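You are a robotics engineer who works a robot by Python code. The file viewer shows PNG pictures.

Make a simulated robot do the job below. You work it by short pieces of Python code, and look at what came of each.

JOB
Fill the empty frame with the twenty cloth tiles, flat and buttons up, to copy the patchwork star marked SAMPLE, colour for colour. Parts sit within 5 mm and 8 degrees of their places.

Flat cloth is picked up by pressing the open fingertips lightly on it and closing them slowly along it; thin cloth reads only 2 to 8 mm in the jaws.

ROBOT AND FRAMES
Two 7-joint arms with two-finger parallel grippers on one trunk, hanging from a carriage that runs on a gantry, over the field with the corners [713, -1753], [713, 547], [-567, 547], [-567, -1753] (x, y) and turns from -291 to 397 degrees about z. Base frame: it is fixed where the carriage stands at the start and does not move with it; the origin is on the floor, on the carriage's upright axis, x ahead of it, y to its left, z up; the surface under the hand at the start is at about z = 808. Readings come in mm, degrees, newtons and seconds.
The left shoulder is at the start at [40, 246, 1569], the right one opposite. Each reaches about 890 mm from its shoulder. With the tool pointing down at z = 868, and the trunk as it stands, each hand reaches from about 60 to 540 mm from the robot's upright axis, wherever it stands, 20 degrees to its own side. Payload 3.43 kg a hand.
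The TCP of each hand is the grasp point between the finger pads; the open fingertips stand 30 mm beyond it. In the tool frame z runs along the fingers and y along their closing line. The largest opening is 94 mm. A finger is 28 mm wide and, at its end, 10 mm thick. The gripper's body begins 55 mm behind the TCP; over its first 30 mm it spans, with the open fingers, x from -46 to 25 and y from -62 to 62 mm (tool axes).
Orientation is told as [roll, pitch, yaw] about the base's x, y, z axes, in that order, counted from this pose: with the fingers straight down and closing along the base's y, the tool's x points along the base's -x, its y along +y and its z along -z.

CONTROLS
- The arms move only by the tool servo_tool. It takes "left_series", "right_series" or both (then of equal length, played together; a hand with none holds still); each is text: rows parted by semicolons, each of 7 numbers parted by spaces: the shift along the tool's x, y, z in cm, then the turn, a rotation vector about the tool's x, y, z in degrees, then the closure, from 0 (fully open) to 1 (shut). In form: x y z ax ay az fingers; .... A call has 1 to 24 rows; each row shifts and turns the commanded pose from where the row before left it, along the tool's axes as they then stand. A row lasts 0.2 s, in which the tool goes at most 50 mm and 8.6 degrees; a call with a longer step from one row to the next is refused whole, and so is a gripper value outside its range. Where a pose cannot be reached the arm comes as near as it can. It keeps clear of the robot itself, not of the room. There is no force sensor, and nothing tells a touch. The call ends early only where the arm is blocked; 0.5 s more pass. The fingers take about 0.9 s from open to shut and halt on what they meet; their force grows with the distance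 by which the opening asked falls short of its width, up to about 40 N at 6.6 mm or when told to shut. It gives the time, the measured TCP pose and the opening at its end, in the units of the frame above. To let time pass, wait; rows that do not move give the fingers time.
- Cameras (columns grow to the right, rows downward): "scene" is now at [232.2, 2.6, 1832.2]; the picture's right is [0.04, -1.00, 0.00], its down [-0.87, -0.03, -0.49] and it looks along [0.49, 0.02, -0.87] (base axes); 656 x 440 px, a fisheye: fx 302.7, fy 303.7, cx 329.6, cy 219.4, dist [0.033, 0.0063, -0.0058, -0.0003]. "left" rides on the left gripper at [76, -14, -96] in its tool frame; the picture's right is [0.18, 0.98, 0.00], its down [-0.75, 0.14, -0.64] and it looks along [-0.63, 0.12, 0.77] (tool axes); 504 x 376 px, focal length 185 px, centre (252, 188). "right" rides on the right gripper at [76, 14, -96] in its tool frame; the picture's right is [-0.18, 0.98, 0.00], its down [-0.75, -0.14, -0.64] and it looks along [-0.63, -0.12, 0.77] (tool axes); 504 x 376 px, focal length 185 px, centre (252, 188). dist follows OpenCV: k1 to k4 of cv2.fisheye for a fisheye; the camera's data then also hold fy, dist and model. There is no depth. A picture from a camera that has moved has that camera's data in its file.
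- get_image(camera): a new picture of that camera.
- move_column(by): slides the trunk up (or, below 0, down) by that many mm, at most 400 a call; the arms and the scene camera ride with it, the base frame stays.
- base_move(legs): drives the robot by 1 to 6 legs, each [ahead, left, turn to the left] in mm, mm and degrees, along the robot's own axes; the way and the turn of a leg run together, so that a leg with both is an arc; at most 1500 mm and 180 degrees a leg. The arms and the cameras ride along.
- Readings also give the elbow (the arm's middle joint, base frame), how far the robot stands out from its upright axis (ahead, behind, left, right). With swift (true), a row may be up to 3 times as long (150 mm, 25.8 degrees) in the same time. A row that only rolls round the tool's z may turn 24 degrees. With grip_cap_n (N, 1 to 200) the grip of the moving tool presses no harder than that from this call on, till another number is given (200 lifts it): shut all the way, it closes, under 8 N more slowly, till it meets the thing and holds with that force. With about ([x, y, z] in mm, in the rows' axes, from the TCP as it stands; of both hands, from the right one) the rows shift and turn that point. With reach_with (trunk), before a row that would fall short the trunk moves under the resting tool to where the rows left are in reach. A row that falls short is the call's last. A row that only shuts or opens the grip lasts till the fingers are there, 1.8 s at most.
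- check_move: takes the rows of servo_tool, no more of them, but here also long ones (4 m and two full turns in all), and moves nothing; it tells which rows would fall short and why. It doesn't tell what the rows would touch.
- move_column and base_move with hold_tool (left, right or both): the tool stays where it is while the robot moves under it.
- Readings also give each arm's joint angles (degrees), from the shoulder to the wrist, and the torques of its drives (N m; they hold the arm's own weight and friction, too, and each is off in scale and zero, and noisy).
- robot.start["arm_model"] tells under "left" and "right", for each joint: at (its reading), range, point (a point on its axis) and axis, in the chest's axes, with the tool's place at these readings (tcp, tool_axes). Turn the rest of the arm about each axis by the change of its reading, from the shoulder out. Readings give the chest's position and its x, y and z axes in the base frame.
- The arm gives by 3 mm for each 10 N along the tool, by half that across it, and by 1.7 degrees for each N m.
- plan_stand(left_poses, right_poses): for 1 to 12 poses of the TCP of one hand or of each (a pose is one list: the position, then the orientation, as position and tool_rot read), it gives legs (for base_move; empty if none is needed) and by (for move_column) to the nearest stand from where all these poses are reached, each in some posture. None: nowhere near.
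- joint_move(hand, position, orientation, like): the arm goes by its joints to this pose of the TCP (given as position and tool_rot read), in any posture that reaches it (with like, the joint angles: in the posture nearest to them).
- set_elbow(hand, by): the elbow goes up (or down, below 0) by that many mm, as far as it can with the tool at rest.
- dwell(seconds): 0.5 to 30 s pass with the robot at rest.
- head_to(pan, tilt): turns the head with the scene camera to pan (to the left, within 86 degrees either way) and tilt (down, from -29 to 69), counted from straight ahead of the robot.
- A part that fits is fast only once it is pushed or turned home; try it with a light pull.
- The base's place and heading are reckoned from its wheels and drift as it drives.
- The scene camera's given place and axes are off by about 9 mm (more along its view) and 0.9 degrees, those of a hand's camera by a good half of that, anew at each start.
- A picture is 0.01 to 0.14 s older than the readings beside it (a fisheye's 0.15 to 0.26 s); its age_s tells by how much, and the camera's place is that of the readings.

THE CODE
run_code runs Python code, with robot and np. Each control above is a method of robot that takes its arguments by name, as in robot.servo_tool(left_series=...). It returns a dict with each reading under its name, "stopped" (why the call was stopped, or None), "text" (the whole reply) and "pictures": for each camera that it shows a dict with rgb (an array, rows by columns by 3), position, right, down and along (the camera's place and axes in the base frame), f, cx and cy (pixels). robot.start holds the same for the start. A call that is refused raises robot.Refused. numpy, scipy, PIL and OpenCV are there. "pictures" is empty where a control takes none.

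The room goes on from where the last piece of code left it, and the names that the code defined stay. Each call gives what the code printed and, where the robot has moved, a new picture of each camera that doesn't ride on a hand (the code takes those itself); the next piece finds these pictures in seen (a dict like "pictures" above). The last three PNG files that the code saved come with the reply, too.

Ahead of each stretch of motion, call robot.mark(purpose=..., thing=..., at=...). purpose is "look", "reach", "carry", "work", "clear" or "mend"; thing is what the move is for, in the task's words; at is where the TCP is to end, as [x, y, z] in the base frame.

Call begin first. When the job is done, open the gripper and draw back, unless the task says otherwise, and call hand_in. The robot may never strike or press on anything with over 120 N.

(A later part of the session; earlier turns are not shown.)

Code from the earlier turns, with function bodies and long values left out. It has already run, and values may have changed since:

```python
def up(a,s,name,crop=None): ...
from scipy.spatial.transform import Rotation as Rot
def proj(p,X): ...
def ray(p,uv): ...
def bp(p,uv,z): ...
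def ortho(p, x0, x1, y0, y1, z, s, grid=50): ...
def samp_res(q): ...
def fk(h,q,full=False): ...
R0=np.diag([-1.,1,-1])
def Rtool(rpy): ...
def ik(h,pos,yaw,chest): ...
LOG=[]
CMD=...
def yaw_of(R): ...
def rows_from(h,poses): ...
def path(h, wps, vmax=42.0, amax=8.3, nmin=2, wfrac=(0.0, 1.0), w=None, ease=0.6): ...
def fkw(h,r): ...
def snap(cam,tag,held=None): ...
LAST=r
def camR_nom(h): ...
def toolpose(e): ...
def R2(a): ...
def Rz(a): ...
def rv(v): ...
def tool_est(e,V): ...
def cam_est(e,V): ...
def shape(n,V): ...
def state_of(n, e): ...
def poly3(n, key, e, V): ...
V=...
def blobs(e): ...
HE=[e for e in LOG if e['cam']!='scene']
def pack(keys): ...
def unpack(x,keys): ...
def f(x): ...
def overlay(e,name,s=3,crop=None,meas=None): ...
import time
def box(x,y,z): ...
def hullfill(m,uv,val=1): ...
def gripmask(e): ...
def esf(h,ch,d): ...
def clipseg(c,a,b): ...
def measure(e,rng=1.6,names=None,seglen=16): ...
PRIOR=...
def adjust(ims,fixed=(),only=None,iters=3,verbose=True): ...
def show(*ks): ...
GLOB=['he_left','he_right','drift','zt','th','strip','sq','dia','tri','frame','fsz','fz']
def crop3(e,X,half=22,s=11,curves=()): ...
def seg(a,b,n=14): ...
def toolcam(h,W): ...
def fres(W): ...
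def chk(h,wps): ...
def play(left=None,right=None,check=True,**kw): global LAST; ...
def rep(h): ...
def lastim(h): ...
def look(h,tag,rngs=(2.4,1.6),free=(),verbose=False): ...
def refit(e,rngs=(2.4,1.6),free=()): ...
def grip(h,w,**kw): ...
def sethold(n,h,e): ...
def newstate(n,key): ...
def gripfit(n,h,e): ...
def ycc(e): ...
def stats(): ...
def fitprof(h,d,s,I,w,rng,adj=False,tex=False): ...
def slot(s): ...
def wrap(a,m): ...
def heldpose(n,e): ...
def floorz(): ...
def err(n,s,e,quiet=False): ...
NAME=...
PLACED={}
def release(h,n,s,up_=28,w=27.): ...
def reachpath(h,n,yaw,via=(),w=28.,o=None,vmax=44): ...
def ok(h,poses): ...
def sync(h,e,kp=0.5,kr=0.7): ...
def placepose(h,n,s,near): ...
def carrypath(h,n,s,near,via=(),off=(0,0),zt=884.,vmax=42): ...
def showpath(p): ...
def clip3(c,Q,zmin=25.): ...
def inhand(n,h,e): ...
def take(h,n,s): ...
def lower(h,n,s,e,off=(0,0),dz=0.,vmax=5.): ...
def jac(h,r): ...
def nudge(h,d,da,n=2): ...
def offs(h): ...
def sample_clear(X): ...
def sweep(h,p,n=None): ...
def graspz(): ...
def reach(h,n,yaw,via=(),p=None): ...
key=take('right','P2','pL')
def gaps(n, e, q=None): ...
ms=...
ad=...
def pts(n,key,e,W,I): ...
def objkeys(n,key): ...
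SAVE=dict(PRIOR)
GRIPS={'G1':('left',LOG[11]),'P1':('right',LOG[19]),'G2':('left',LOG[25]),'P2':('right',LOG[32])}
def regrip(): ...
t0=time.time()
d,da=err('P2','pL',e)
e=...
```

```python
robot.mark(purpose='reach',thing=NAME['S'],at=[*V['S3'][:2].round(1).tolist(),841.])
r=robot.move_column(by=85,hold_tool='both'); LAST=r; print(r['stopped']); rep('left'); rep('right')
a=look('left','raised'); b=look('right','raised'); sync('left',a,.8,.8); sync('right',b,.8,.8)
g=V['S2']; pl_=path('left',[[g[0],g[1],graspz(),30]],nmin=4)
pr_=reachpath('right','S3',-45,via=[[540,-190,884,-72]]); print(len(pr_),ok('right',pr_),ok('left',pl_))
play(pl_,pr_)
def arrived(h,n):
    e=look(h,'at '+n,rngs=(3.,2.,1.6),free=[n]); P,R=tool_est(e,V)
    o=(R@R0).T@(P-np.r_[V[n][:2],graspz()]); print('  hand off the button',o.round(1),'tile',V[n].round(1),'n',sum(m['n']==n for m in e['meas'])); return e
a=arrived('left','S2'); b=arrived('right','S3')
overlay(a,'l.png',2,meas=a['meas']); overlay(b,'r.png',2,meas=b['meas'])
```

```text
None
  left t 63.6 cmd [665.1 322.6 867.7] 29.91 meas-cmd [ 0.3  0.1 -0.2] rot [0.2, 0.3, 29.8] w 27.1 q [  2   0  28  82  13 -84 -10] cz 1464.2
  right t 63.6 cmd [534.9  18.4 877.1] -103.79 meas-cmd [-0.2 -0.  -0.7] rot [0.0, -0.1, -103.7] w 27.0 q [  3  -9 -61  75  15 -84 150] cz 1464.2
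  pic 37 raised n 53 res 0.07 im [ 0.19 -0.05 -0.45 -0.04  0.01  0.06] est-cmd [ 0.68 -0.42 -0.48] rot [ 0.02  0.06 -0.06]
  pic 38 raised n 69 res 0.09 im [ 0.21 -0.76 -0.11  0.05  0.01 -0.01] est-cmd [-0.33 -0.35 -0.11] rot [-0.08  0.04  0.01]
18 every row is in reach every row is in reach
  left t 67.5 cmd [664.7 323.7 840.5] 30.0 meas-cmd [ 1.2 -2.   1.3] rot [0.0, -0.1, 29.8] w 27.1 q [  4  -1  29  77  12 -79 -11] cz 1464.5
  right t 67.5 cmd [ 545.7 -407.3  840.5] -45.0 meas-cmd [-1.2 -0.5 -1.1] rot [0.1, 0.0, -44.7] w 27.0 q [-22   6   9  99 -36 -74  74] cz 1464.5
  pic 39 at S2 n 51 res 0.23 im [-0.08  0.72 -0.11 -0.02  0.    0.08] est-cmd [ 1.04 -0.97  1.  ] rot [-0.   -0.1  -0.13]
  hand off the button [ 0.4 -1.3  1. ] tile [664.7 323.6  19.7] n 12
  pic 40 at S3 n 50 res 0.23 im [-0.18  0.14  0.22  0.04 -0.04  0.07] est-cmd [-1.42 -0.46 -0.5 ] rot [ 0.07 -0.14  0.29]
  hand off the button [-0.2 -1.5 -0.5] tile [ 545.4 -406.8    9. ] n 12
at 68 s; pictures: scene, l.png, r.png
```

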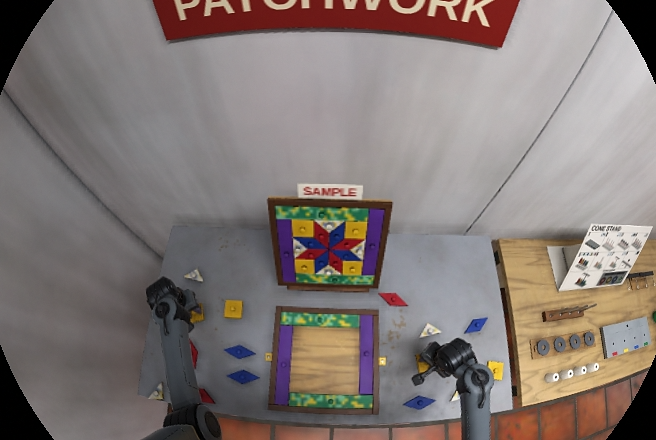

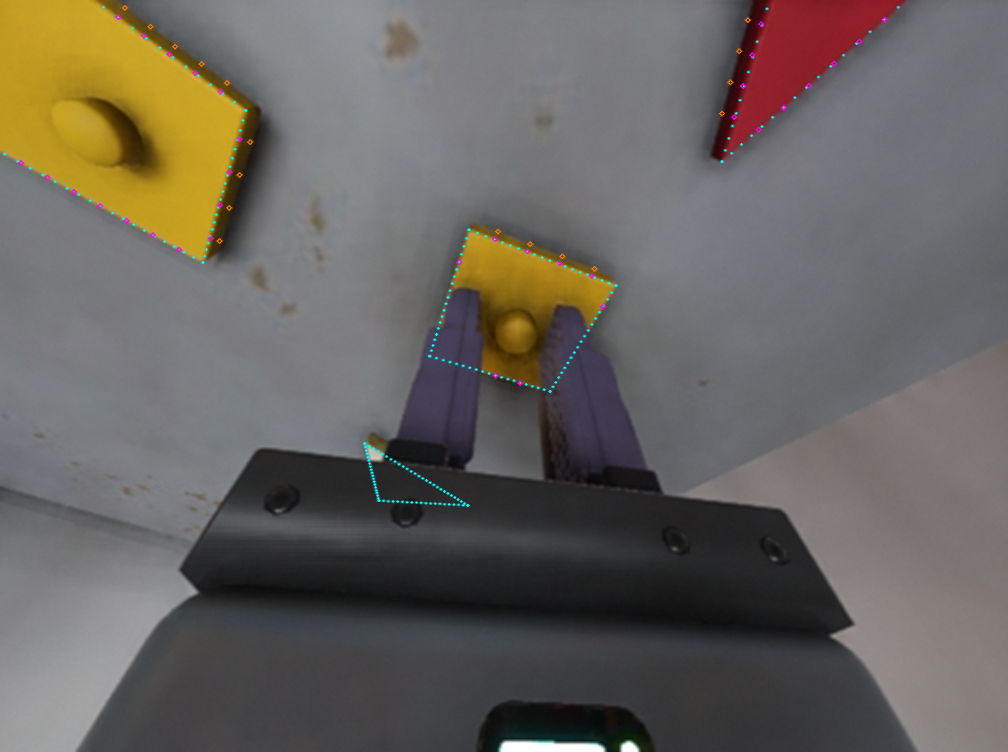

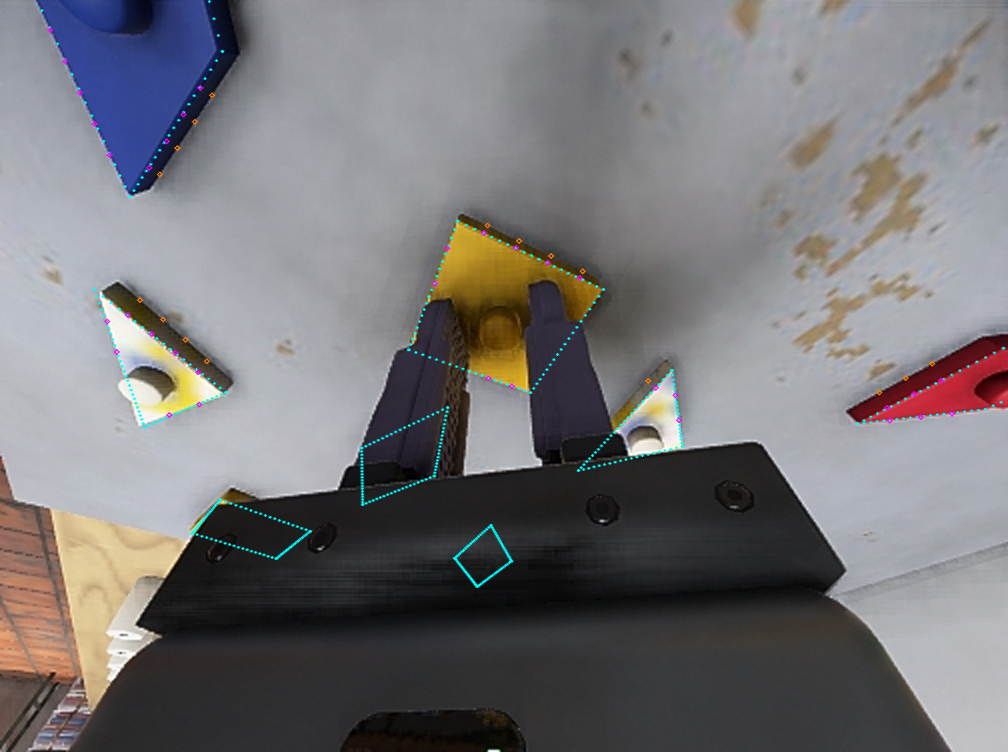

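```python
ADJ=True
for e_ in HE:
    if e_['idx']>=16: e_['meas']=measure(e_,1.6)
def resid(e):
    G={}
    for m in e['meas']: G.setdefault((m['n'],m['i'],m['which'],bool(m['adj']),bool(m['facing'])),[]).append(m['res']/m['pxmm'])
    print(e['idx'],'; '.join('%s.%d.%d%s%s %.2f(%d)'%(k[0],k[1],k[2],'a' if k[3] else '','f' if k[4] else '',np.median(v),len(v)) for k,v in G.items()))
adjust(HE,iters=2); regrip(); show(*GLOB,'bev',*[n+'@f' for n in PLACED])
for i in(23,30,36,38): resid(LOG[i])
overlay(LOG[38],'r.png',meas=LOG[38]['meas'])
```

```text
n 3690 median |res| px 0.139 last step 0.094
he_left [ 1.12 -2.72  3.15  0.45 -0.23  0.06  0.31] +- [0.21 0.15 0.15 0.02 0.03 0.03 0.17]
he_right [-1.45  2.98  4.7  -0.13 -0.35  0.31  0.04] +- [0.18 0.14 0.14 0.02 0.03 0.03 0.13]
drift [-0.31 -0.33  0.02] +- [0.47 0.66 0.06]
zt [800.37] +- [0.13]
th [8.03] +- [0.03]
strip [236.39  38.49] +- [0.1  0.03]
sq [56.49] +- [0.03]
dia [103.33  42.77] +- [0.09 0.04]
tri [78.47 39.2 ] +- [0.14 0.07]
frame [ 553.08 -102.78   -0.07] +- [0.13 0.13 0.02]
fsz [279.24 314.03] +- [0.15 0.18]
fz [ 7.88 16.31] +- [0.06 0.06]
bev [-0.22 -0.24  0.27 -0.25] +- [0.07 0.08 0.16 0.13]
G1@f [672.81 -82.25  89.98] +- [0.14 0.17 0.03]
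P1@f [ 573.57 -222.39   -0.24] +- [0.18 0.15 0.04]
G2@f [ 433.28 -122.88   89.82] +- [0.23 0.23 0.05]
P2@f [532.97  16.97 180.05] +- [0.19 0.2  0.05]
23 G1.0.0f -0.03(4); G1.0.1f 0.23(4); G1.1.0a 0.16(3); G1.2.0a 0.06(3); P1.0.0af -0.16(3); P1.0.0f 0.49(14); P1.0.1f -0.08(14); P1.1.0 0.05(2); P1.2.0a 0.18(11); P1.3.0a -0.03(3); R3.0.0f 0.56(4); R3.0.1f -0.03(4); R3.1.0f -0.10(2); R3.1.1f -0.18(2); R3.2.0 -0.12(2); R3.3.0 -0.01(3); Fi.0.0af 0.61(6); Fi.0.0f 0.57(1); Fi.0.1f 0.16(1); Fi.1.0f 0.21(6); Fi.1.1f -0.30(6); Fi.3.0af 0.29(4); Fo.1.0 -0.19(6); Fo.2.0 -0.18(8); Fo.3.0 0.04(5)
30 G2.0.0af 0.11(17); G2.1.0a -0.05(2); G2.2.0a -0.25(3); G2.2.0 0.00(5); G2.3.0 -0.02(2); P1.0.0f 0.11(3); P1.0.1f 0.12(3); P1.1.0af -0.42(2); P1.2.0a 0.24(5); S2.0.0 -0.69(1); S2.2.0f -0.69(1); S2.2.1f -0.43(1); S3.0.0f -0.85(3); S3.0.1f 1.05(3); S3.3.0 -0.13(2); T3.0.0f -0.62(1); T3.0.1f 0.35(1); T3.1.0f -0.12(2); T3.1.1f -0.62(2); T3.2.0 -0.11(1); B1.0.0f 0.22(1); B1.1.0f 0.19(2); B1.1.1f 0.15(2); B1.2.0 0.18(1); B1.3.0 -0.08(1); B2.0.0f 0.23(1); B2.1.0f -0.10(2); B2.1.1f -0.09(2); B2.2.0 0.08(1); B2.3.0 -0.16(1); Fi.0.0af 0.23(5); Fi.1.0a -0.19(11); Fi.1.0 -0.77(2); Fi.2.0f -0.69(4); Fi.2.1f 0.28(4); Fo.0.0 0.17(6); Fo.1.0f -0.58(15); Fo.2.0 0.14(5)
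36 G1.0.0af 0.48(4); G1.0.0f 0.18(7); G1.0.1f 0.15(7); G1.1.0a 0.06(1); G1.2.0a -0.00(12); G1.3.0af 0.49(4); G2.3.0af -0.07(1); P1.0.0af 1.11(1); P1.2.0a -0.36(1); P1.3.0a -0.18(1); P2.0.0a 0.28(1); P2.0.0 0.02(8); P2.1.0a 0.06(1); P2.2.0af 0.71(17); P2.3.0a 0.12(2); R3.0.0f -0.30(2); R3.0.1f -0.98(2); R3.1.0f 0.33(1); R3.1.1f 0.47(1); R3.2.0 0.08(1); R3.3.0 -0.16(1); B2.1.0 0.02(5); B2.2.0f 0.54(5); B2.2.1f -0.02(5); Fi.0.0af -0.05(1); Fi.1.0af 0.61(2); Fi.2.0a 0.11(15); Fi.3.0af 0.20(9); Fo.0.0f -0.06(7); Fo.1.0 -0.08(3); Fo.2.0 0.21(1); Fo.3.0 0.00(10)
38 G1.0.0af 0.51(4); G1.0.0f 0.27(7); G1.0.1f 0.10(7); G1.1.0a -0.12(1); G1.2.0a 0.00(12); G1.3.0af 0.50(3); G2.3.0af 0.04(1); P1.0.0af 0.40(1); P1.2.0a -0.55(1); P1.3.0a -0.03(1); P2.0.0 0.05(8); P2.1.0a -0.01(2); P2.2.0af 0.67(17); P2.3.0a 0.17(2); R3.0.0f -0.18(2); R3.0.1f -1.19(2); R3.1.0f 0.25(1); R3.1.1f 0.74(1); R3.2.0 -0.05(1); R3.3.0 -0.19(1); B2.1.0 0.02(5); B2.2.0f 0.63(5); B2.2.1f -0.01(5); Fi.0.0af 0.11(1); Fi.1.0af 0.74(2); Fi.2.0a 0.10(15); Fi.3.0af 0.16(9); Fo.0.0f -0.09(6); Fo.1.0 0.02(3); Fo.2.0 0.29(1); Fo.3.0 -0.01(10)
at 68 s; pictures: r.png
```

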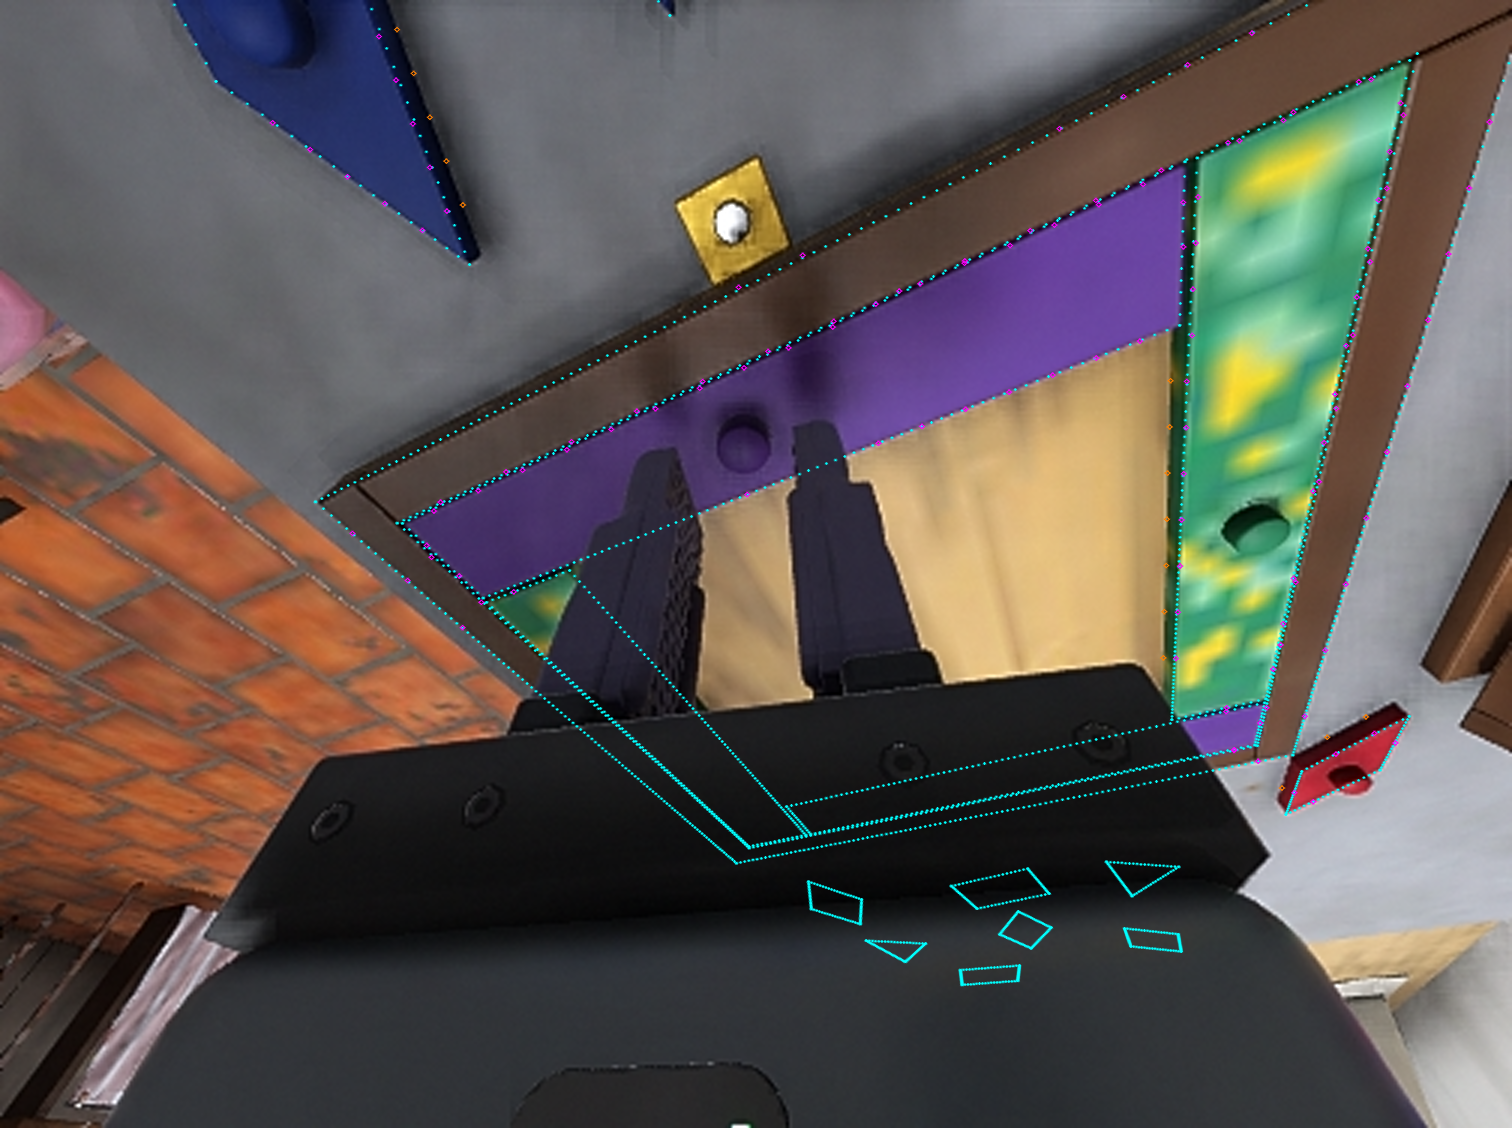

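```python
HK=lambda n,h:n+'@h'+h[0]
def carry(h,n,s,via=(),off=(0,0),vmax=46):
    key=take(h,n,s); GRIPS[n]=(h,lastim(h))
    return carry2(h,n,s,via,off,vmax)
def carry2(h,n,s,via=(),off=(0,0),vmax=46,near=None):
    key=HK(n,h); near=yaw_of(CMD[h]['R']) if near is None else near
    p=carrypath(h,n,s,near,via=via,off=off,vmax=vmax); sw=sweep(h,p,n); assert sw>20,sw
    play(**{h:p}); e=look(h,'over '+n,rngs=(3.,2.,1.6),free=[key]); print('  slip',(V[key]-PRIOR[key][0]).round(2)); err(n,s,e); print('  gaps',gaps(n,e)); return e
def down(h,n,s,off=(0,0),dz=0.4):
    # sideways correction above the neighbours (to 'off' from the aim), then down, closing in on the aim
    e=lastim(h); d,da=err(n,s,e,True); c=CMD[h]; q=c['p']+d+[0,0,dz]; off=np.array([*off,0.]); Rt=Rz(da)@c['R']; rim=q[2]-dz+8
    z1=min(c['p'][2],max(rim+2.,c['p'][2]-1.5))
    P=[np.r_[q[:2],z1]+off,np.r_[q[:2],rim-1.5]+off,np.r_[q[:2],rim-5]+off*0.6,q]
    play(**{h:[(x,Rt,0.) for x in P]},check=False)
    return check(h,n,s,'low ')
def check(h,n,s,tag='set '):
    key=HK(n,h); e=look(h,tag+n,free=[key]); print('  slip',(V[key]-PRIOR[key][0]).round(2)); d,da=err(n,s,e); print('  gaps',gaps(n,e)); return e,d,da
def good(d,da,tol=0.85): return np.abs(d[:2]).max()<tol and abs(da)<1.0 and d[2]>-1.5
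def letgo(h,n,s):
    e=release(h,n,s); sync(h,e)
    seen_={m['n'] for m in e['meas']}; old={k:V[k+'@f'].copy() for k in PLACED if k in seen_}
    for k in old:
        if k!=n: PRIOR[k+'@f']=(old[k].copy(),[.25,.25,.15 if k[0] in 'GP' else .4])
    refit(e,(1.6,),free=[k+'@f' for k in old])
    print('  moved',{k:(V[k+'@f']-v).round(1).tolist() for k,v in old.items() if np.abs(V[k+'@f']-v).max()>0.25},'gaps',gaps(n,e)); return e
def settle(h,n,s,e,d,da,tries=2,tol=0.85):
    for i in range(tries):
        if good(d,da,tol) or d[2]<-2.5: break
        nudge(h,np.r_[d[:2]*1.15,min(d[2]+0.3,0) if d[2]<0 else d[2]+0.2],da,1 if np.abs(d).max()<2 else 2); e,d,da=check(h,n,s)
    if good(d,da,tol+0.2): e=letgo(h,n,s)
    else: print('NOT RELEASED')
    return e
e=carry('left','S2','sFL',off=(-2,-2))
e,d,da=down('left','S2','sFL',off=(-1.5,-1.5))
e=settle('left','S2','sFL',e,d,da)
overlay(e,'l.png',meas=e['meas'])
```

```text
left t 68.7 cmd [664.7 323.7 840.5] 30.0 meas-cmd [ 1.4 -2.2  1.1] rot [-0.1, -0.1, 30.2] w 14.2 q [  4  -1  29  77  12 -79 -10] cz 1464.4
  pic 41 grip S2 n 50 res 0.05 im [-0.02  0.63 -0.11  0.02  0.01  0.02] est-cmd [ 1.12 -1.13  0.92] rot [ 0.01 -0.14  0.21]
  shift on closing [ 0.9  -1.85 -0.07] in hand [ -0.64  -0.34 -10.49 -33.07   0.06   0.12] n 11
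  left t 72.7 cmd [623.1 -33.  861.8] 10.42 meas-cmd [ 0.7  1.5 -0.8] rot [0.0, -0.2, 10.3] w 14.2 q [ -6   0 -30  89  26 -82  15] cz 1464.5
  pic 42 over S2 n 138 res 0.12 im [-0.56 -0.4   0.01  0.08 -0.01  0.07] est-cmd [-0.47  0.66 -0.84] rot [ 0.13 -0.17 -0.09]
  slip [0.02 0.13 0.03 0.01 0.01 0.01]
  to go [  2.37   1.11 -11.64] turn 0.06 corners above floor [11.7 11.7 11.5 11.6]
  gaps {'G1': 3.1, 'P2': 2.1}
  left t 74.4 cmd [625.5 -31.9 850.6] 10.48 meas-cmd [-0.5  0.7 -1.3] rot [-0.1, -0.2, 10.3] w 14.2 q [ -6  -1 -28  86  25 -80  14] cz 1464.5
  pic 43 low S2 n 129 res 0.13 im [-0.19 -0.07 -0.13  0.02  0.03  0.05] est-cmd [-1.14  1.24 -0.85] rot [-0.02 -0.24 -0.12]
  slip [ 0.04  0.03 -0.03 -0.    0.   -0.  ]
  to go [ 0.59 -0.38 -0.38] turn 0.08 corners above floor [0.4 0.3 0.3 0.4]
  gaps {'G1': 1.3, 'P2': 0.6}
  left t 76.3 cmd [625.5 -31.9 878.6] 10.48 meas-cmd [-2.4  1.6  0.7] rot [-0.1, -0.2, 10.3] w 27.0 q [ -6   1 -31  92  27 -86  16] cz 1464.4
  pic 44 left S2 n 157 res 0.17 im [-0.48  0.11 -0.24  0.06 -0.03  0.03] est-cmd [-2.67  0.84 -0.13] rot [ 0.02 -0.26 -0.1 ]
  moved on release [ 0.14 -0.11  0.02] off its aim [-0.45  0.27] -0.06 n 13
  pic 44 left S2 n 156 res 0.16 im [-0.48  0.11 -0.19  0.05 -0.02  0.01] est-cmd [-2.66  0.84 -0.08] rot [ 0.01 -0.25 -0.13]
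  moved {} gaps {'G1': 1.4, 'P2': 0.6}
at 76 s; pictures: scene, l.png
```

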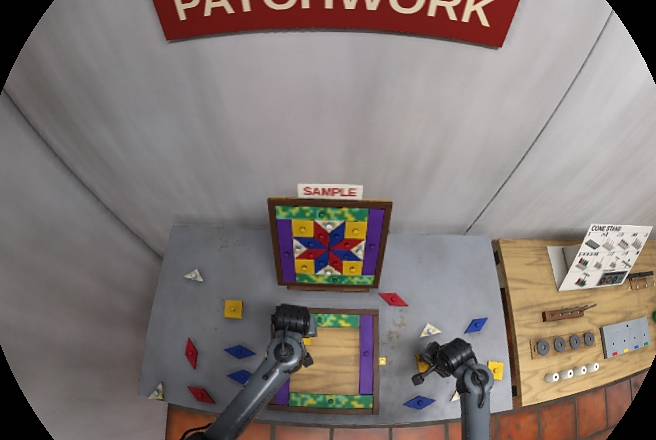

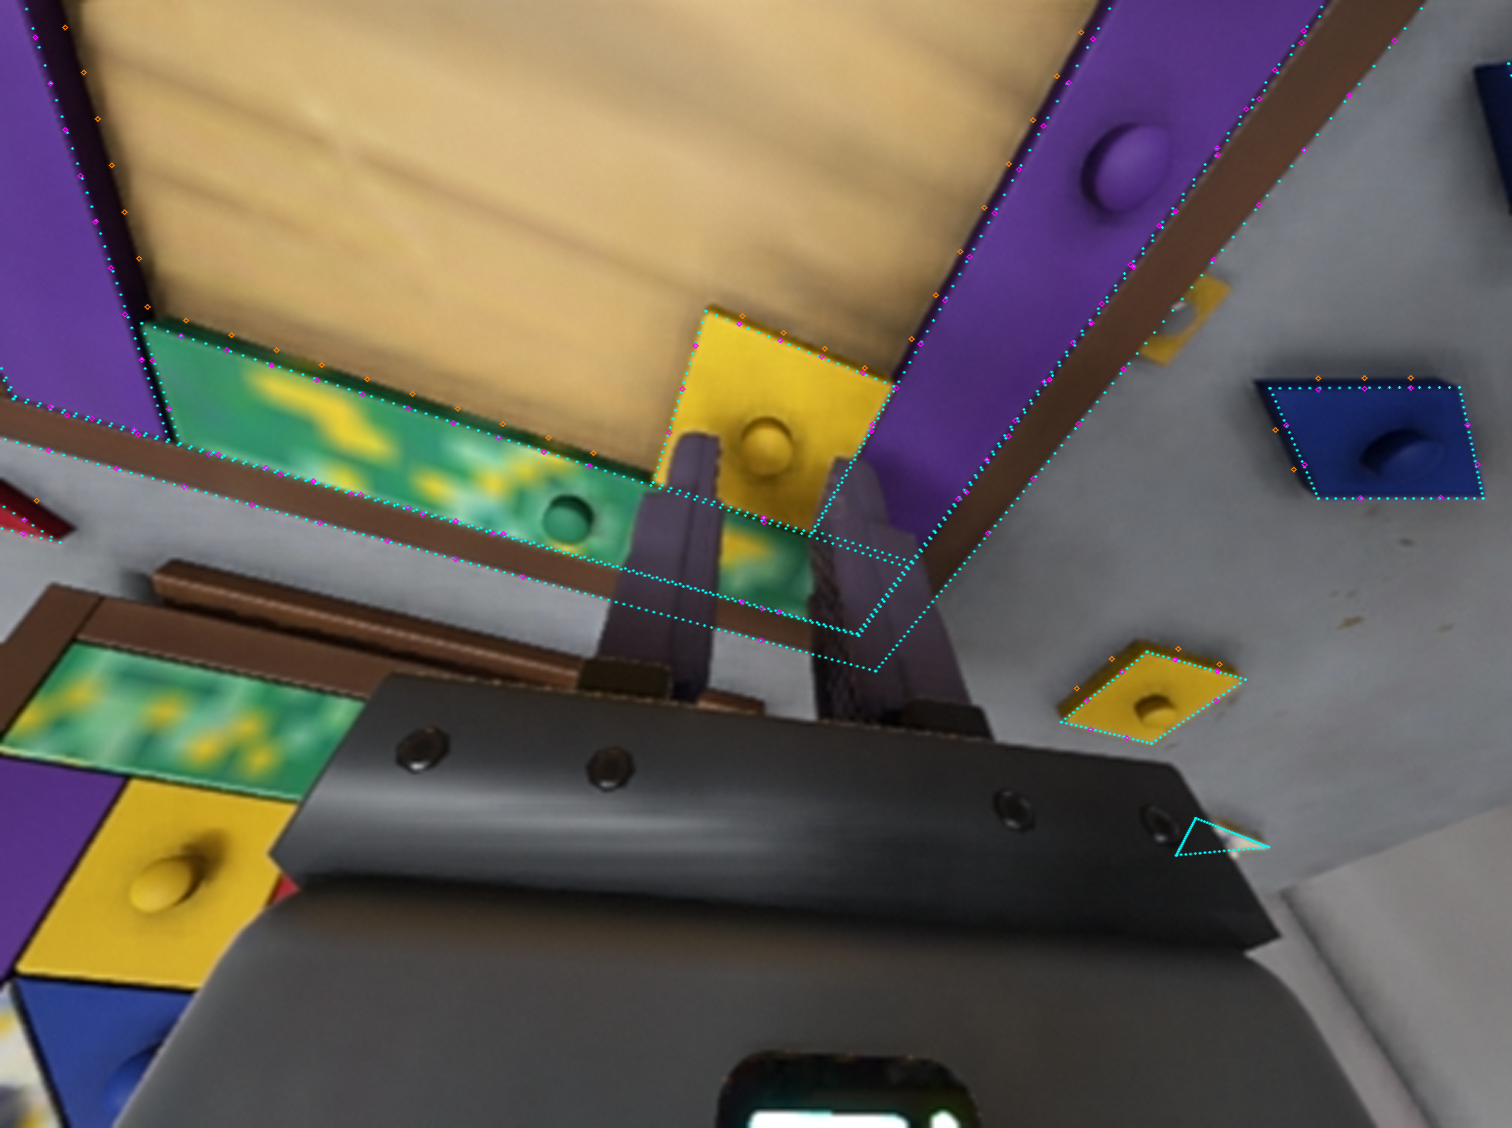

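```python
def reach(h,n,yaw,via=()):
    p=reachpath(h,n,yaw,via,vmax=46); sw=sweep(h,p); assert sw>20,sw
    robot.mark(purpose='reach',thing=NAME[n[0]],at=[*V[n][:2].round(1).tolist(),round(graspz(),1)])
    play(**{h:p}); e=arrived(h,n); P,R=tool_est(e,V); o=(R@R0).T@(P-np.r_[V[n][:2],graspz()])
    assert abs(o[0])<5 and abs(o[1])<4 and -2.2<o[2]<2.5,o
    return e
reach('left','S1',12)
e=carry('right','S3','sFR',off=(-2,2))
e,d,da=down('right','S3','sFR',off=(-1.5,1.5))
e=settle('right','S3','sFR',e,d,da)
overlay(e,'r.png',2,meas=e['meas'])
```

```text
left t 78.5 cmd [691.  193.3 840.4] 12.0 meas-cmd [-0.5  0.2  0.6] rot [0.0, 0.1, 11.9] w 27.0 q [  0  -2  10  80  10 -80  -7] cz 1464.5
  pic 45 at S1 n 19 res 0.18 im [-0.09  0.17 -0.57  0.02  0.01 -0.01] est-cmd [-0.57 -0.3   0.25] rot [ 0.05  0.04 -0.11]
  hand off the button [-0.3  0.5  0.2] tile [690.9 192.6   1.8] n 13
  right t 79.7 cmd [ 545.7 -407.3  840.5] -45.0 meas-cmd [-1.3 -0.5 -1. ] rot [-0.1, -0.1, -45.0] w 14.3 q [-22   6   9  99 -36 -74  74] cz 1464.4
  pic 46 grip S3 n 50 res 0.16 im [-0.07  0.29  0.26  0.04 -0.04  0.08] est-cmd [-1.49 -0.39 -0.38] rot [-0.01 -0.11  0.13]
  shift on closing [-1.19 -0.94 -0.15] in hand [  0.35   0.05  53.68 -31.76  -0.07   0.08] n 12
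  right t 82.8 cmd [ 622.1 -172.   860.5] -53.75 meas-cmd [1.3 3.2 0.4] rot [0.0, 0.4, -53.4] w 14.2 q [ -2   3 -30  87 -14 -83  97] cz 1464.4
  pic 47 over S3 n 131 res 0.17 im [-0.04  0.08 -0.26  0.03  0.09 -0.04] est-cmd [1.12 3.19 0.33] rot [0.31 0.32 0.27]
  slip [-0.01  0.05  0.09 -0.01 -0.01  0.03]
  to go [  1.08  -5.45 -12.8 ] turn -0.36 corners above floor [12.7 13.2 12.9 12.4]
  gaps {'G1': 1.8}
  right t 83.8 cmd [ 623.2 -177.5  848.1] -54.1 meas-cmd [0.1 2.9 1. ] rot [0.2, 0.4, -53.8] w 14.2 q [ -1   4 -30  84 -18 -81 101] cz 1464.1
  pic 48 low S3 n 124 res 0.19 im [ 0.54  0.27  0.14 -0.05  0.08 -0.09] est-cmd [0.72 2.89 0.66] rot [0.32 0.22 0.2 ]
  slip [ 0.03  0.06  0.04 -0.   -0.02  0.04]
  to go [ 0.3   0.31 -0.73] turn 0.12 corners above floor [0.7 1.1 0.7 0.4]
  gaps {'G1': 1.1, 'P1': 0.4}
  right t 85.4 cmd [ 623.2 -177.5  876.1] -54.1 meas-cmd [-1.1  1.   0.8] rot [-0.1, 0.1, -53.9] w 27.0 q [ -3   3 -28  90 -19 -86 101] cz 1464.1
  pic 49 left S3 n 145 res 0.21 im [ 0.18  1.   -0.7  -0.06 -0.   -0.06] est-cmd [-0.68  1.93  0.18] rot [-0.03  0.11  0.18]
  moved on release [-0.19  0.09  0.18] off its aim [-0.49 -0.23] 0.06 n 14
  pic 49 left S3 n 145 res 0.11 im [ 0.11  0.88 -0.7  -0.05  0.01 -0.01] est-cmd [-0.76  1.8   0.19] rot [-0.02  0.11  0.23]
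  moved {'P1': [0.0, -0.3, 0.2]} gaps {'G1': 1.5, 'P1': 0.6}
at 85 s; pictures: scene, r.png
```

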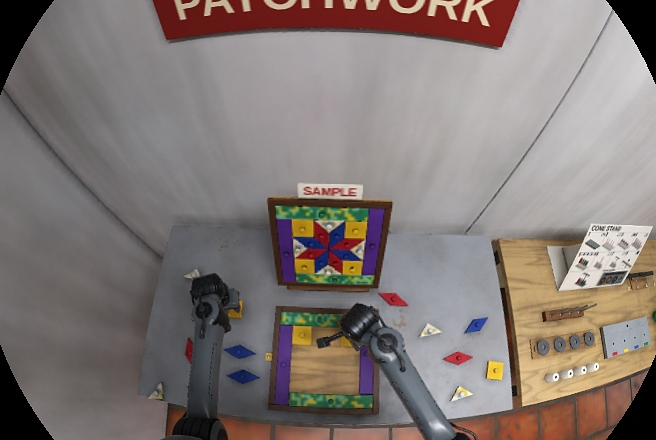

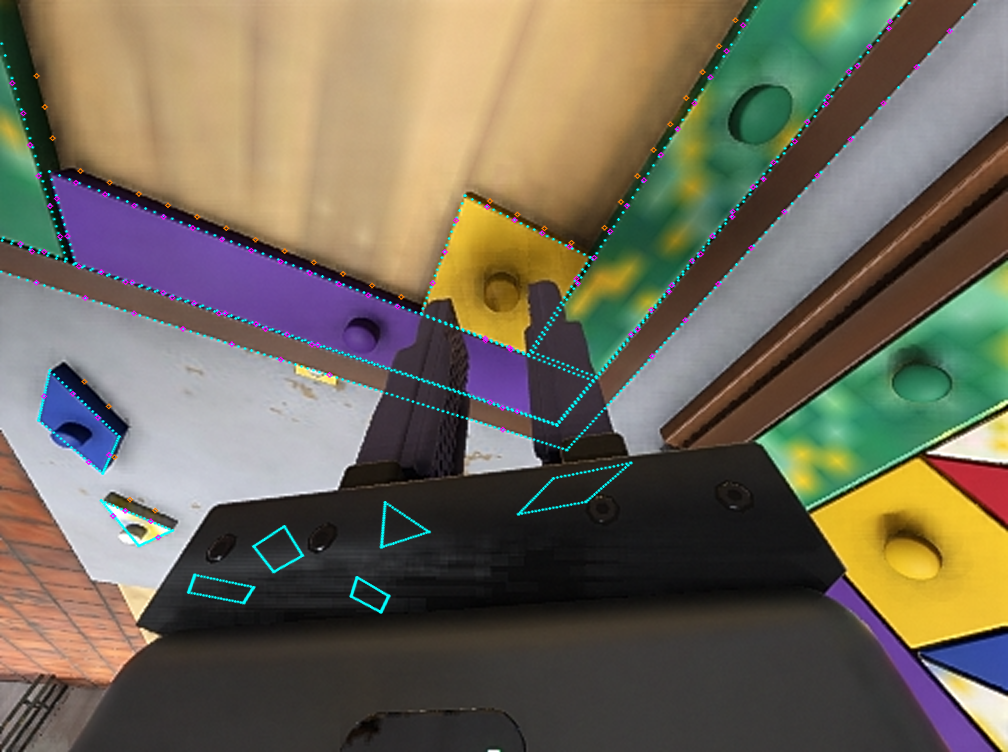

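```python
def sync(h,e,kp=0.25,kr=0.4):
    P,R=tool_est(e,V); c=CMD[h]
    c['p']=c['p']+kp*(P-c['p']); c['R']=Rot.from_rotvec(kr*Rot.from_matrix(R@c['R'].T).as_rotvec()).as_matrix()@c['R']
b=reach('right','S4',-62); overlay(b,'r.png',2,meas=b['meas'])
e=carry('left','S1','sNL',off=(1.8,-1.8))
e,d,da=down('left','S1','sNL',off=(1.5,-1.5))
e=settle('left','S1','sNL',e,d,da)
overlay(e,'l.png',2,meas=e['meas'])
```

```text
right t 89.5 cmd [ 499.1 -637.7  840.4] -62.0 meas-cmd [-0.7 -0.1  0.5] rot [0.2, 0.4, -62.2] w 27.0 q [-10   4  52  83 -48 -75  57] cz 1464.4
  pic 50 at S4 n 45 res 0.12 im [-0.18  0.73 -0.52  0.09  0.03 -0.04] est-cmd [-0.28  0.    0.02] rot [ 0.46  0.07 -0.21]
  hand off the button [-0.3  0.9  0. ] tile [ 498.2 -638.4  -12.9] n 12
  left t 90.6 cmd [691.  193.3 840.4] 12.0 meas-cmd [-0.9  0.1  1.4] rot [0.0, 0.0, 11.9] w 14.0 q [  0  -2  10  80  10 -80  -7] cz 1464.3
  pic 51 grip S1 n 17 res 0.05 im [-0.16  0.39 -0.52  0.04  0.   -0.01] est-cmd [-0.87 -0.07  0.86] rot [ 0.1  -0.05 -0.14]
  shift on closing [-0.17  0.49 -0.13] in hand [  0.46  -0.33 -10.23 -32.83  -0.08   0.07] n 11
  left t 94.1 cmd [483.1 -32.9 861.6] 10.16 meas-cmd [ 0.1 -1.1 -2.3] rot [0.0, 0.1, 10.1] w 14.0 q [-21  12 -43 104  32 -79  24] cz 1464.3
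  pic 52 over S1 n 153 res 0.22 im [-0.06  0.13 -0.14  0.12  0.01  0.13] est-cmd [-0.43 -0.56 -1.57] rot [0.07 0.16 0.13]
  slip [-0.14  0.19  0.09  0.01  0.01  0.01]
  to go [ -1.08   2.16 -10.91] turn -0.22 corners above floor [10.8 11.  11.  10.8]
  gaps {'G2': 1.7, 'P2': 2.9}
  left t 95.3 cmd [482.  -30.7 851.1] 9.94 meas-cmd [-0.6 -0.5  0.3] rot [-0.1, 0.1, 10.1] w 14.0 q [-22  11 -41 102  30 -77  23] cz 1464.3
  pic 53 low S1 n 145 res 0.22 im [ 0.24  0.83 -0.89  0.08  0.1   0.03] est-cmd [ 0.47  0.03 -0.37] rot [-0.03  0.15  0.27]
  slip [0.04 0.06 0.07 0.   0.   0.  ]
  to go [-1.11 -0.43 -1.6 ] turn -0.12 corners above floor [1.4 1.6 1.8 1.6]
  gaps {'G2': 1.8, 'P2': 0.3}
  left t 95.7 cmd [480.7 -31.2 849.8] 9.82 meas-cmd [-0.5  0.4 -0.6] rot [0.0, 0.0, 9.8] w 14.0 q [-22  11 -41 102  30 -77  23] cz 1464.3
  pic 54 set S1 n 137 res 0.28 im [ 0.58  0.1  -0.03  0.12  0.05  0.29] est-cmd [ 0.64  0.53 -0.39] rot [0.05 0.08 0.34]
  slip [0.16 0.02 0.07 0.01 0.   0.01]
  to go [-0.17 -0.47 -0.28] turn -0.06 corners above floor [0.2 0.3 0.4 0.2]
  gaps {'G2': 0.9, 'P2': 0.3}
  left t 97.5 cmd [480.7 -31.2 877.8] 9.82 meas-cmd [-0.4 -0.6  0.9] rot [0.0, -0.1, 9.7] w 27.0 q [-20  15 -46 108  34 -82  25] cz 1464.3
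  pic 55 left S1 n 161 res 0.2 im [-0.14  0.46 -0.26  0.07 -0.02  0.03] est-cmd [-0.65  0.02  0.49] rot [ 0.07 -0.06 -0.05]
  moved on release [-0.2  -0.29 -0.42] off its aim [-0.03  0.19] -0.35 n 9
  pic 55 left S1 n 161 res 0.17 im [-0.09  0.46 -0.22  0.06 -0.01  0.05] est-cmd [-0.6   0.02  0.53] rot [ 0.06 -0.05 -0.02]
  moved {} gaps {'G2': 0.9, 'P2': 0.7}
at 98 s; pictures: scene, r.png, l.png
```

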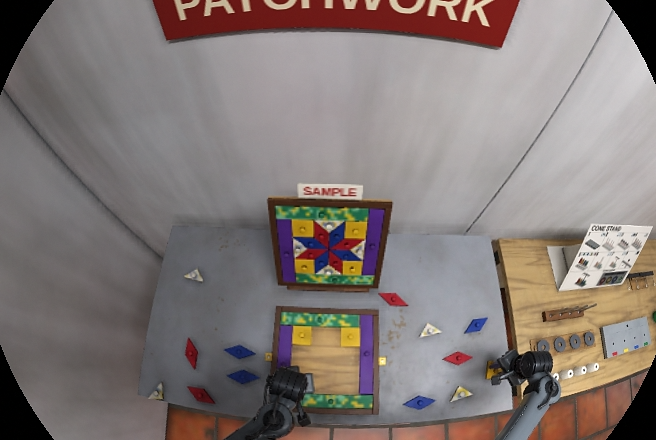

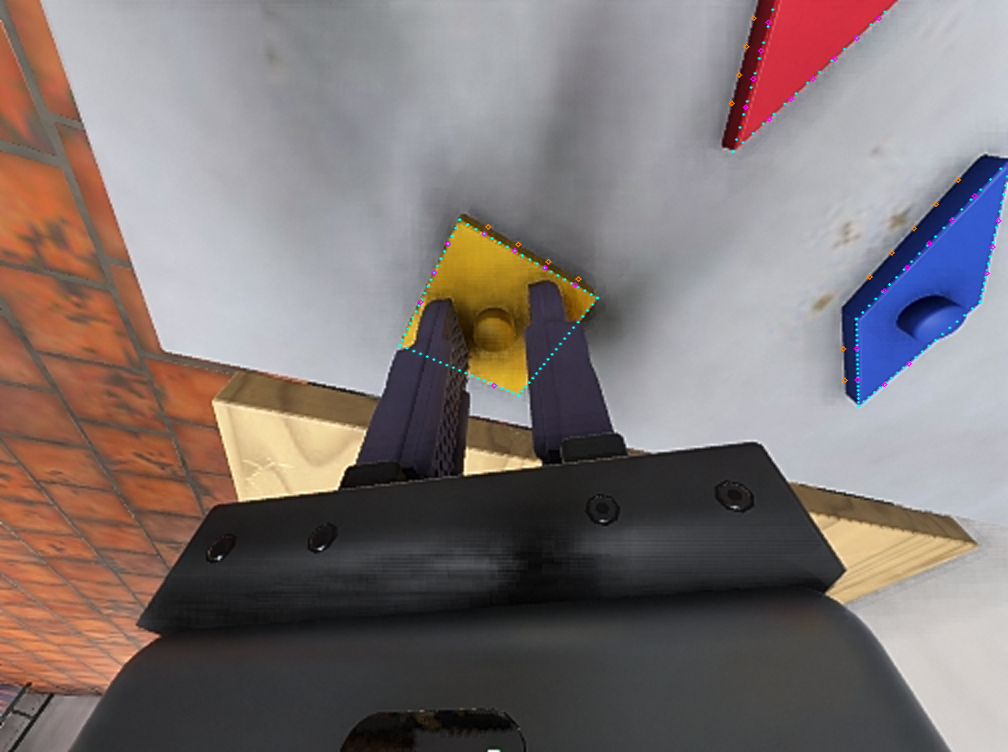

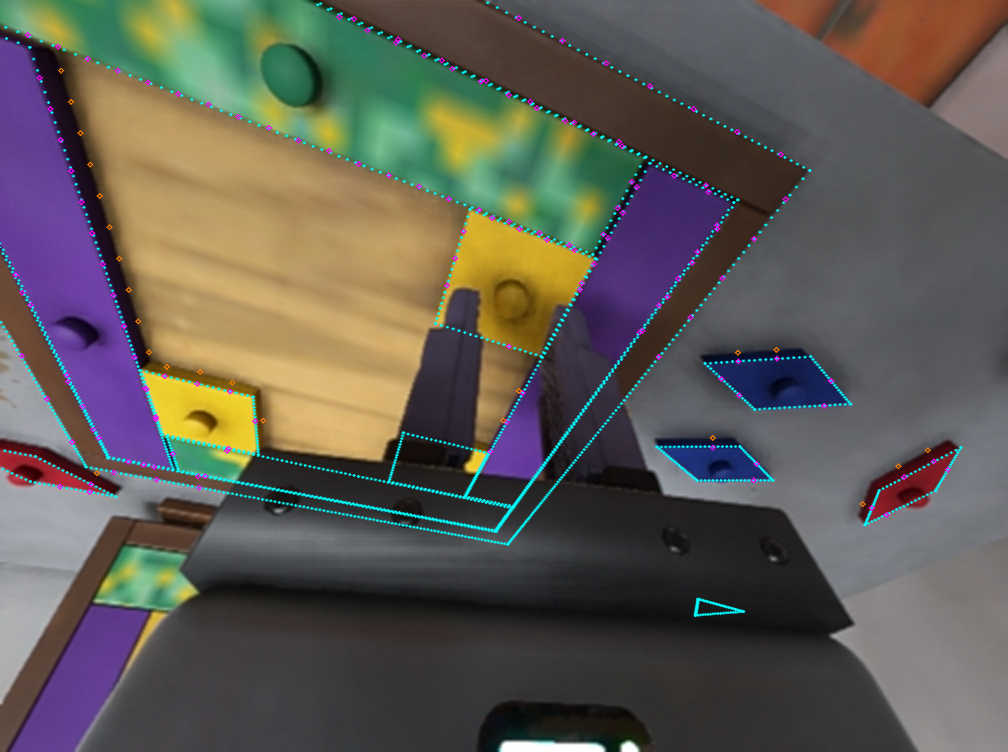

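```python
print(chk('left',[[790,349,875,40],[790,349,840,40],[790,349,875,40],[670,170,884,0],[553,-16,880,-41],[553,-16,848,-41]])['text'])
a=reach('left','T1',40); overlay(a,'l.png',2,meas=a['meas'])
e=carry('right','S4','sNR',off=(1.8,1.8))
e,d,da=down('right','S4','sNR',off=(1.5,1.5))
e=settle('right','S4','sNR',e,d,da)
overlay(e,'r.png',2,meas=e['meas'])
```

```text
every row is in reach
  left t 101.9 cmd [791.3 348.9 840.4] 40.0 meas-cmd [-1.  -0.  -0.2] rot [-0.1, 0.2, 39.7] w 26.9 q [ 28  10  25  40  10 -69   4] cz 1464.4
  pic 56 at T1 n 5 res 0.5 im [0.   0.   0.01 0.   0.   0.  ] est-cmd [-0.61  0.39 -0.17] rot [-0.12  0.12 -0.23]
  hand off the button [-0.9 -0.5 -0.2] tile [791.1 350.2  -8.5] n 5
  right t 103.1 cmd [ 499.1 -637.7  840.4] -62.0 meas-cmd [-1.  -0.2  0.6] rot [0.1, 0.1, -62.2] w 14.2 q [-11   4  52  83 -48 -75  57] cz 1464.3
  pic 57 grip S4 n 45 res 0.1 im [-0.53  0.51 -0.47  0.08  0.05 -0.05] est-cmd [-0.49 -0.28 -0.11] rot [ 0.27  0.04 -0.24]
  shift on closing [0.38 0.89 0.37] in hand [ -0.31   0.1   49.75 -31.87  -0.09  -0.25] n 13
  right t 108.4 cmd [ 483.5 -172.6  860.6] -49.82 meas-cmd [ 1.1 -0.2  0.1] rot [0.1, -0.1, -49.8] w 14.2 q [-14  17 -46 103  -6 -81 104] cz 1464.1
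  pic 58 over S4 n 108 res 0.23 im [ 0.12  0.54  0.15  0.11 -0.    0.13] est-cmd [ 0.77  0.11 -0.24] rot [ 0.06 -0.13  0.19]
  slip [ 0.12  0.03  0.12  0.01 -0.    0.02]
  to go [ -2.77  -1.85 -12.24] turn -0.32 corners above floor [12.3 12.  12.2 12.4]
  gaps {'P1': 2.7, 'G2': 3.5}
  right t 109.7 cmd [ 480.7 -174.4  848.8] -50.14 meas-cmd [0.8 1.2 0.5] rot [0.1, -0.1, -50.1] w 14.2 q [-14  17 -46 101  -6 -79 104] cz 1464.1
  pic 59 low S4 n 89 res 0.24 im [ 0.16 -0.18  0.3   0.02  0.13  0.12] est-cmd [0.81 1.14 0.92] rot [-0.02 -0.08  0.03]
  slip [ 0.11  0.09  0.16  0.   -0.01  0.02]
  to go [-0.05 -1.02 -1.55] turn 0.12 corners above floor [1.5 1.3 1.6 1.8]
  gaps {'P1': 2.0, 'G2': 0.8}
  right t 110.2 cmd [ 480.7 -175.6  847.5] -50.01 meas-cmd [1.3 1.4 0.5] rot [0.2, -0.1, -50.1] w 14.2 q [-14  17 -46 101  -6 -79 104] cz 1464.1
  pic 60 set S4 n 90 res 0.24 im [0.85 0.15 0.55 0.12 0.14 0.17] est-cmd [1.19 1.59 1.1 ] rot [ 0.13 -0.09 -0.03]
  slip [ 0.11  0.08  0.2   0.01 -0.    0.02]
  to go [-0.37 -0.4  -0.49] turn 0.03 corners above floor [0.5 0.3 0.5 0.6]
  gaps {'P1': 1.4, 'G2': 1.2}
  right t 112.1 cmd [ 480.7 -175.6  875.5] -50.01 meas-cmd [ 1.   0.3 -0.2] rot [0.2, -0.1, -50.1] w 27.3 q [-16  18 -45 106  -6 -83 103] cz 1464.1
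  pic 61 left S4 n 113 res 0.21 im [ 0.35 -0.28 -0.02  0.02  0.01  0.04] est-cmd [1.16 0.19 0.07] rot [ 0.06 -0.23 -0.14]
  moved on release [-0.78 -1.03  0.33] off its aim [-0.41 -0.63] 0.3 n 13
  pic 61 left S4 n 111 res 0.24 im [ 0.25 -0.27  0.03  0.04  0.02  0.06] est-cmd [1.06 0.2  0.11] rot [ 0.08 -0.22 -0.11]
  moved {'G2': [-0.3, 0.0, -0.0], 'S2': [0.1, 0.2, 0.3]} gaps {'P1': 0.4, 'G2': 0.5}
at 112 s; pictures: scene, l.png, r.png
```

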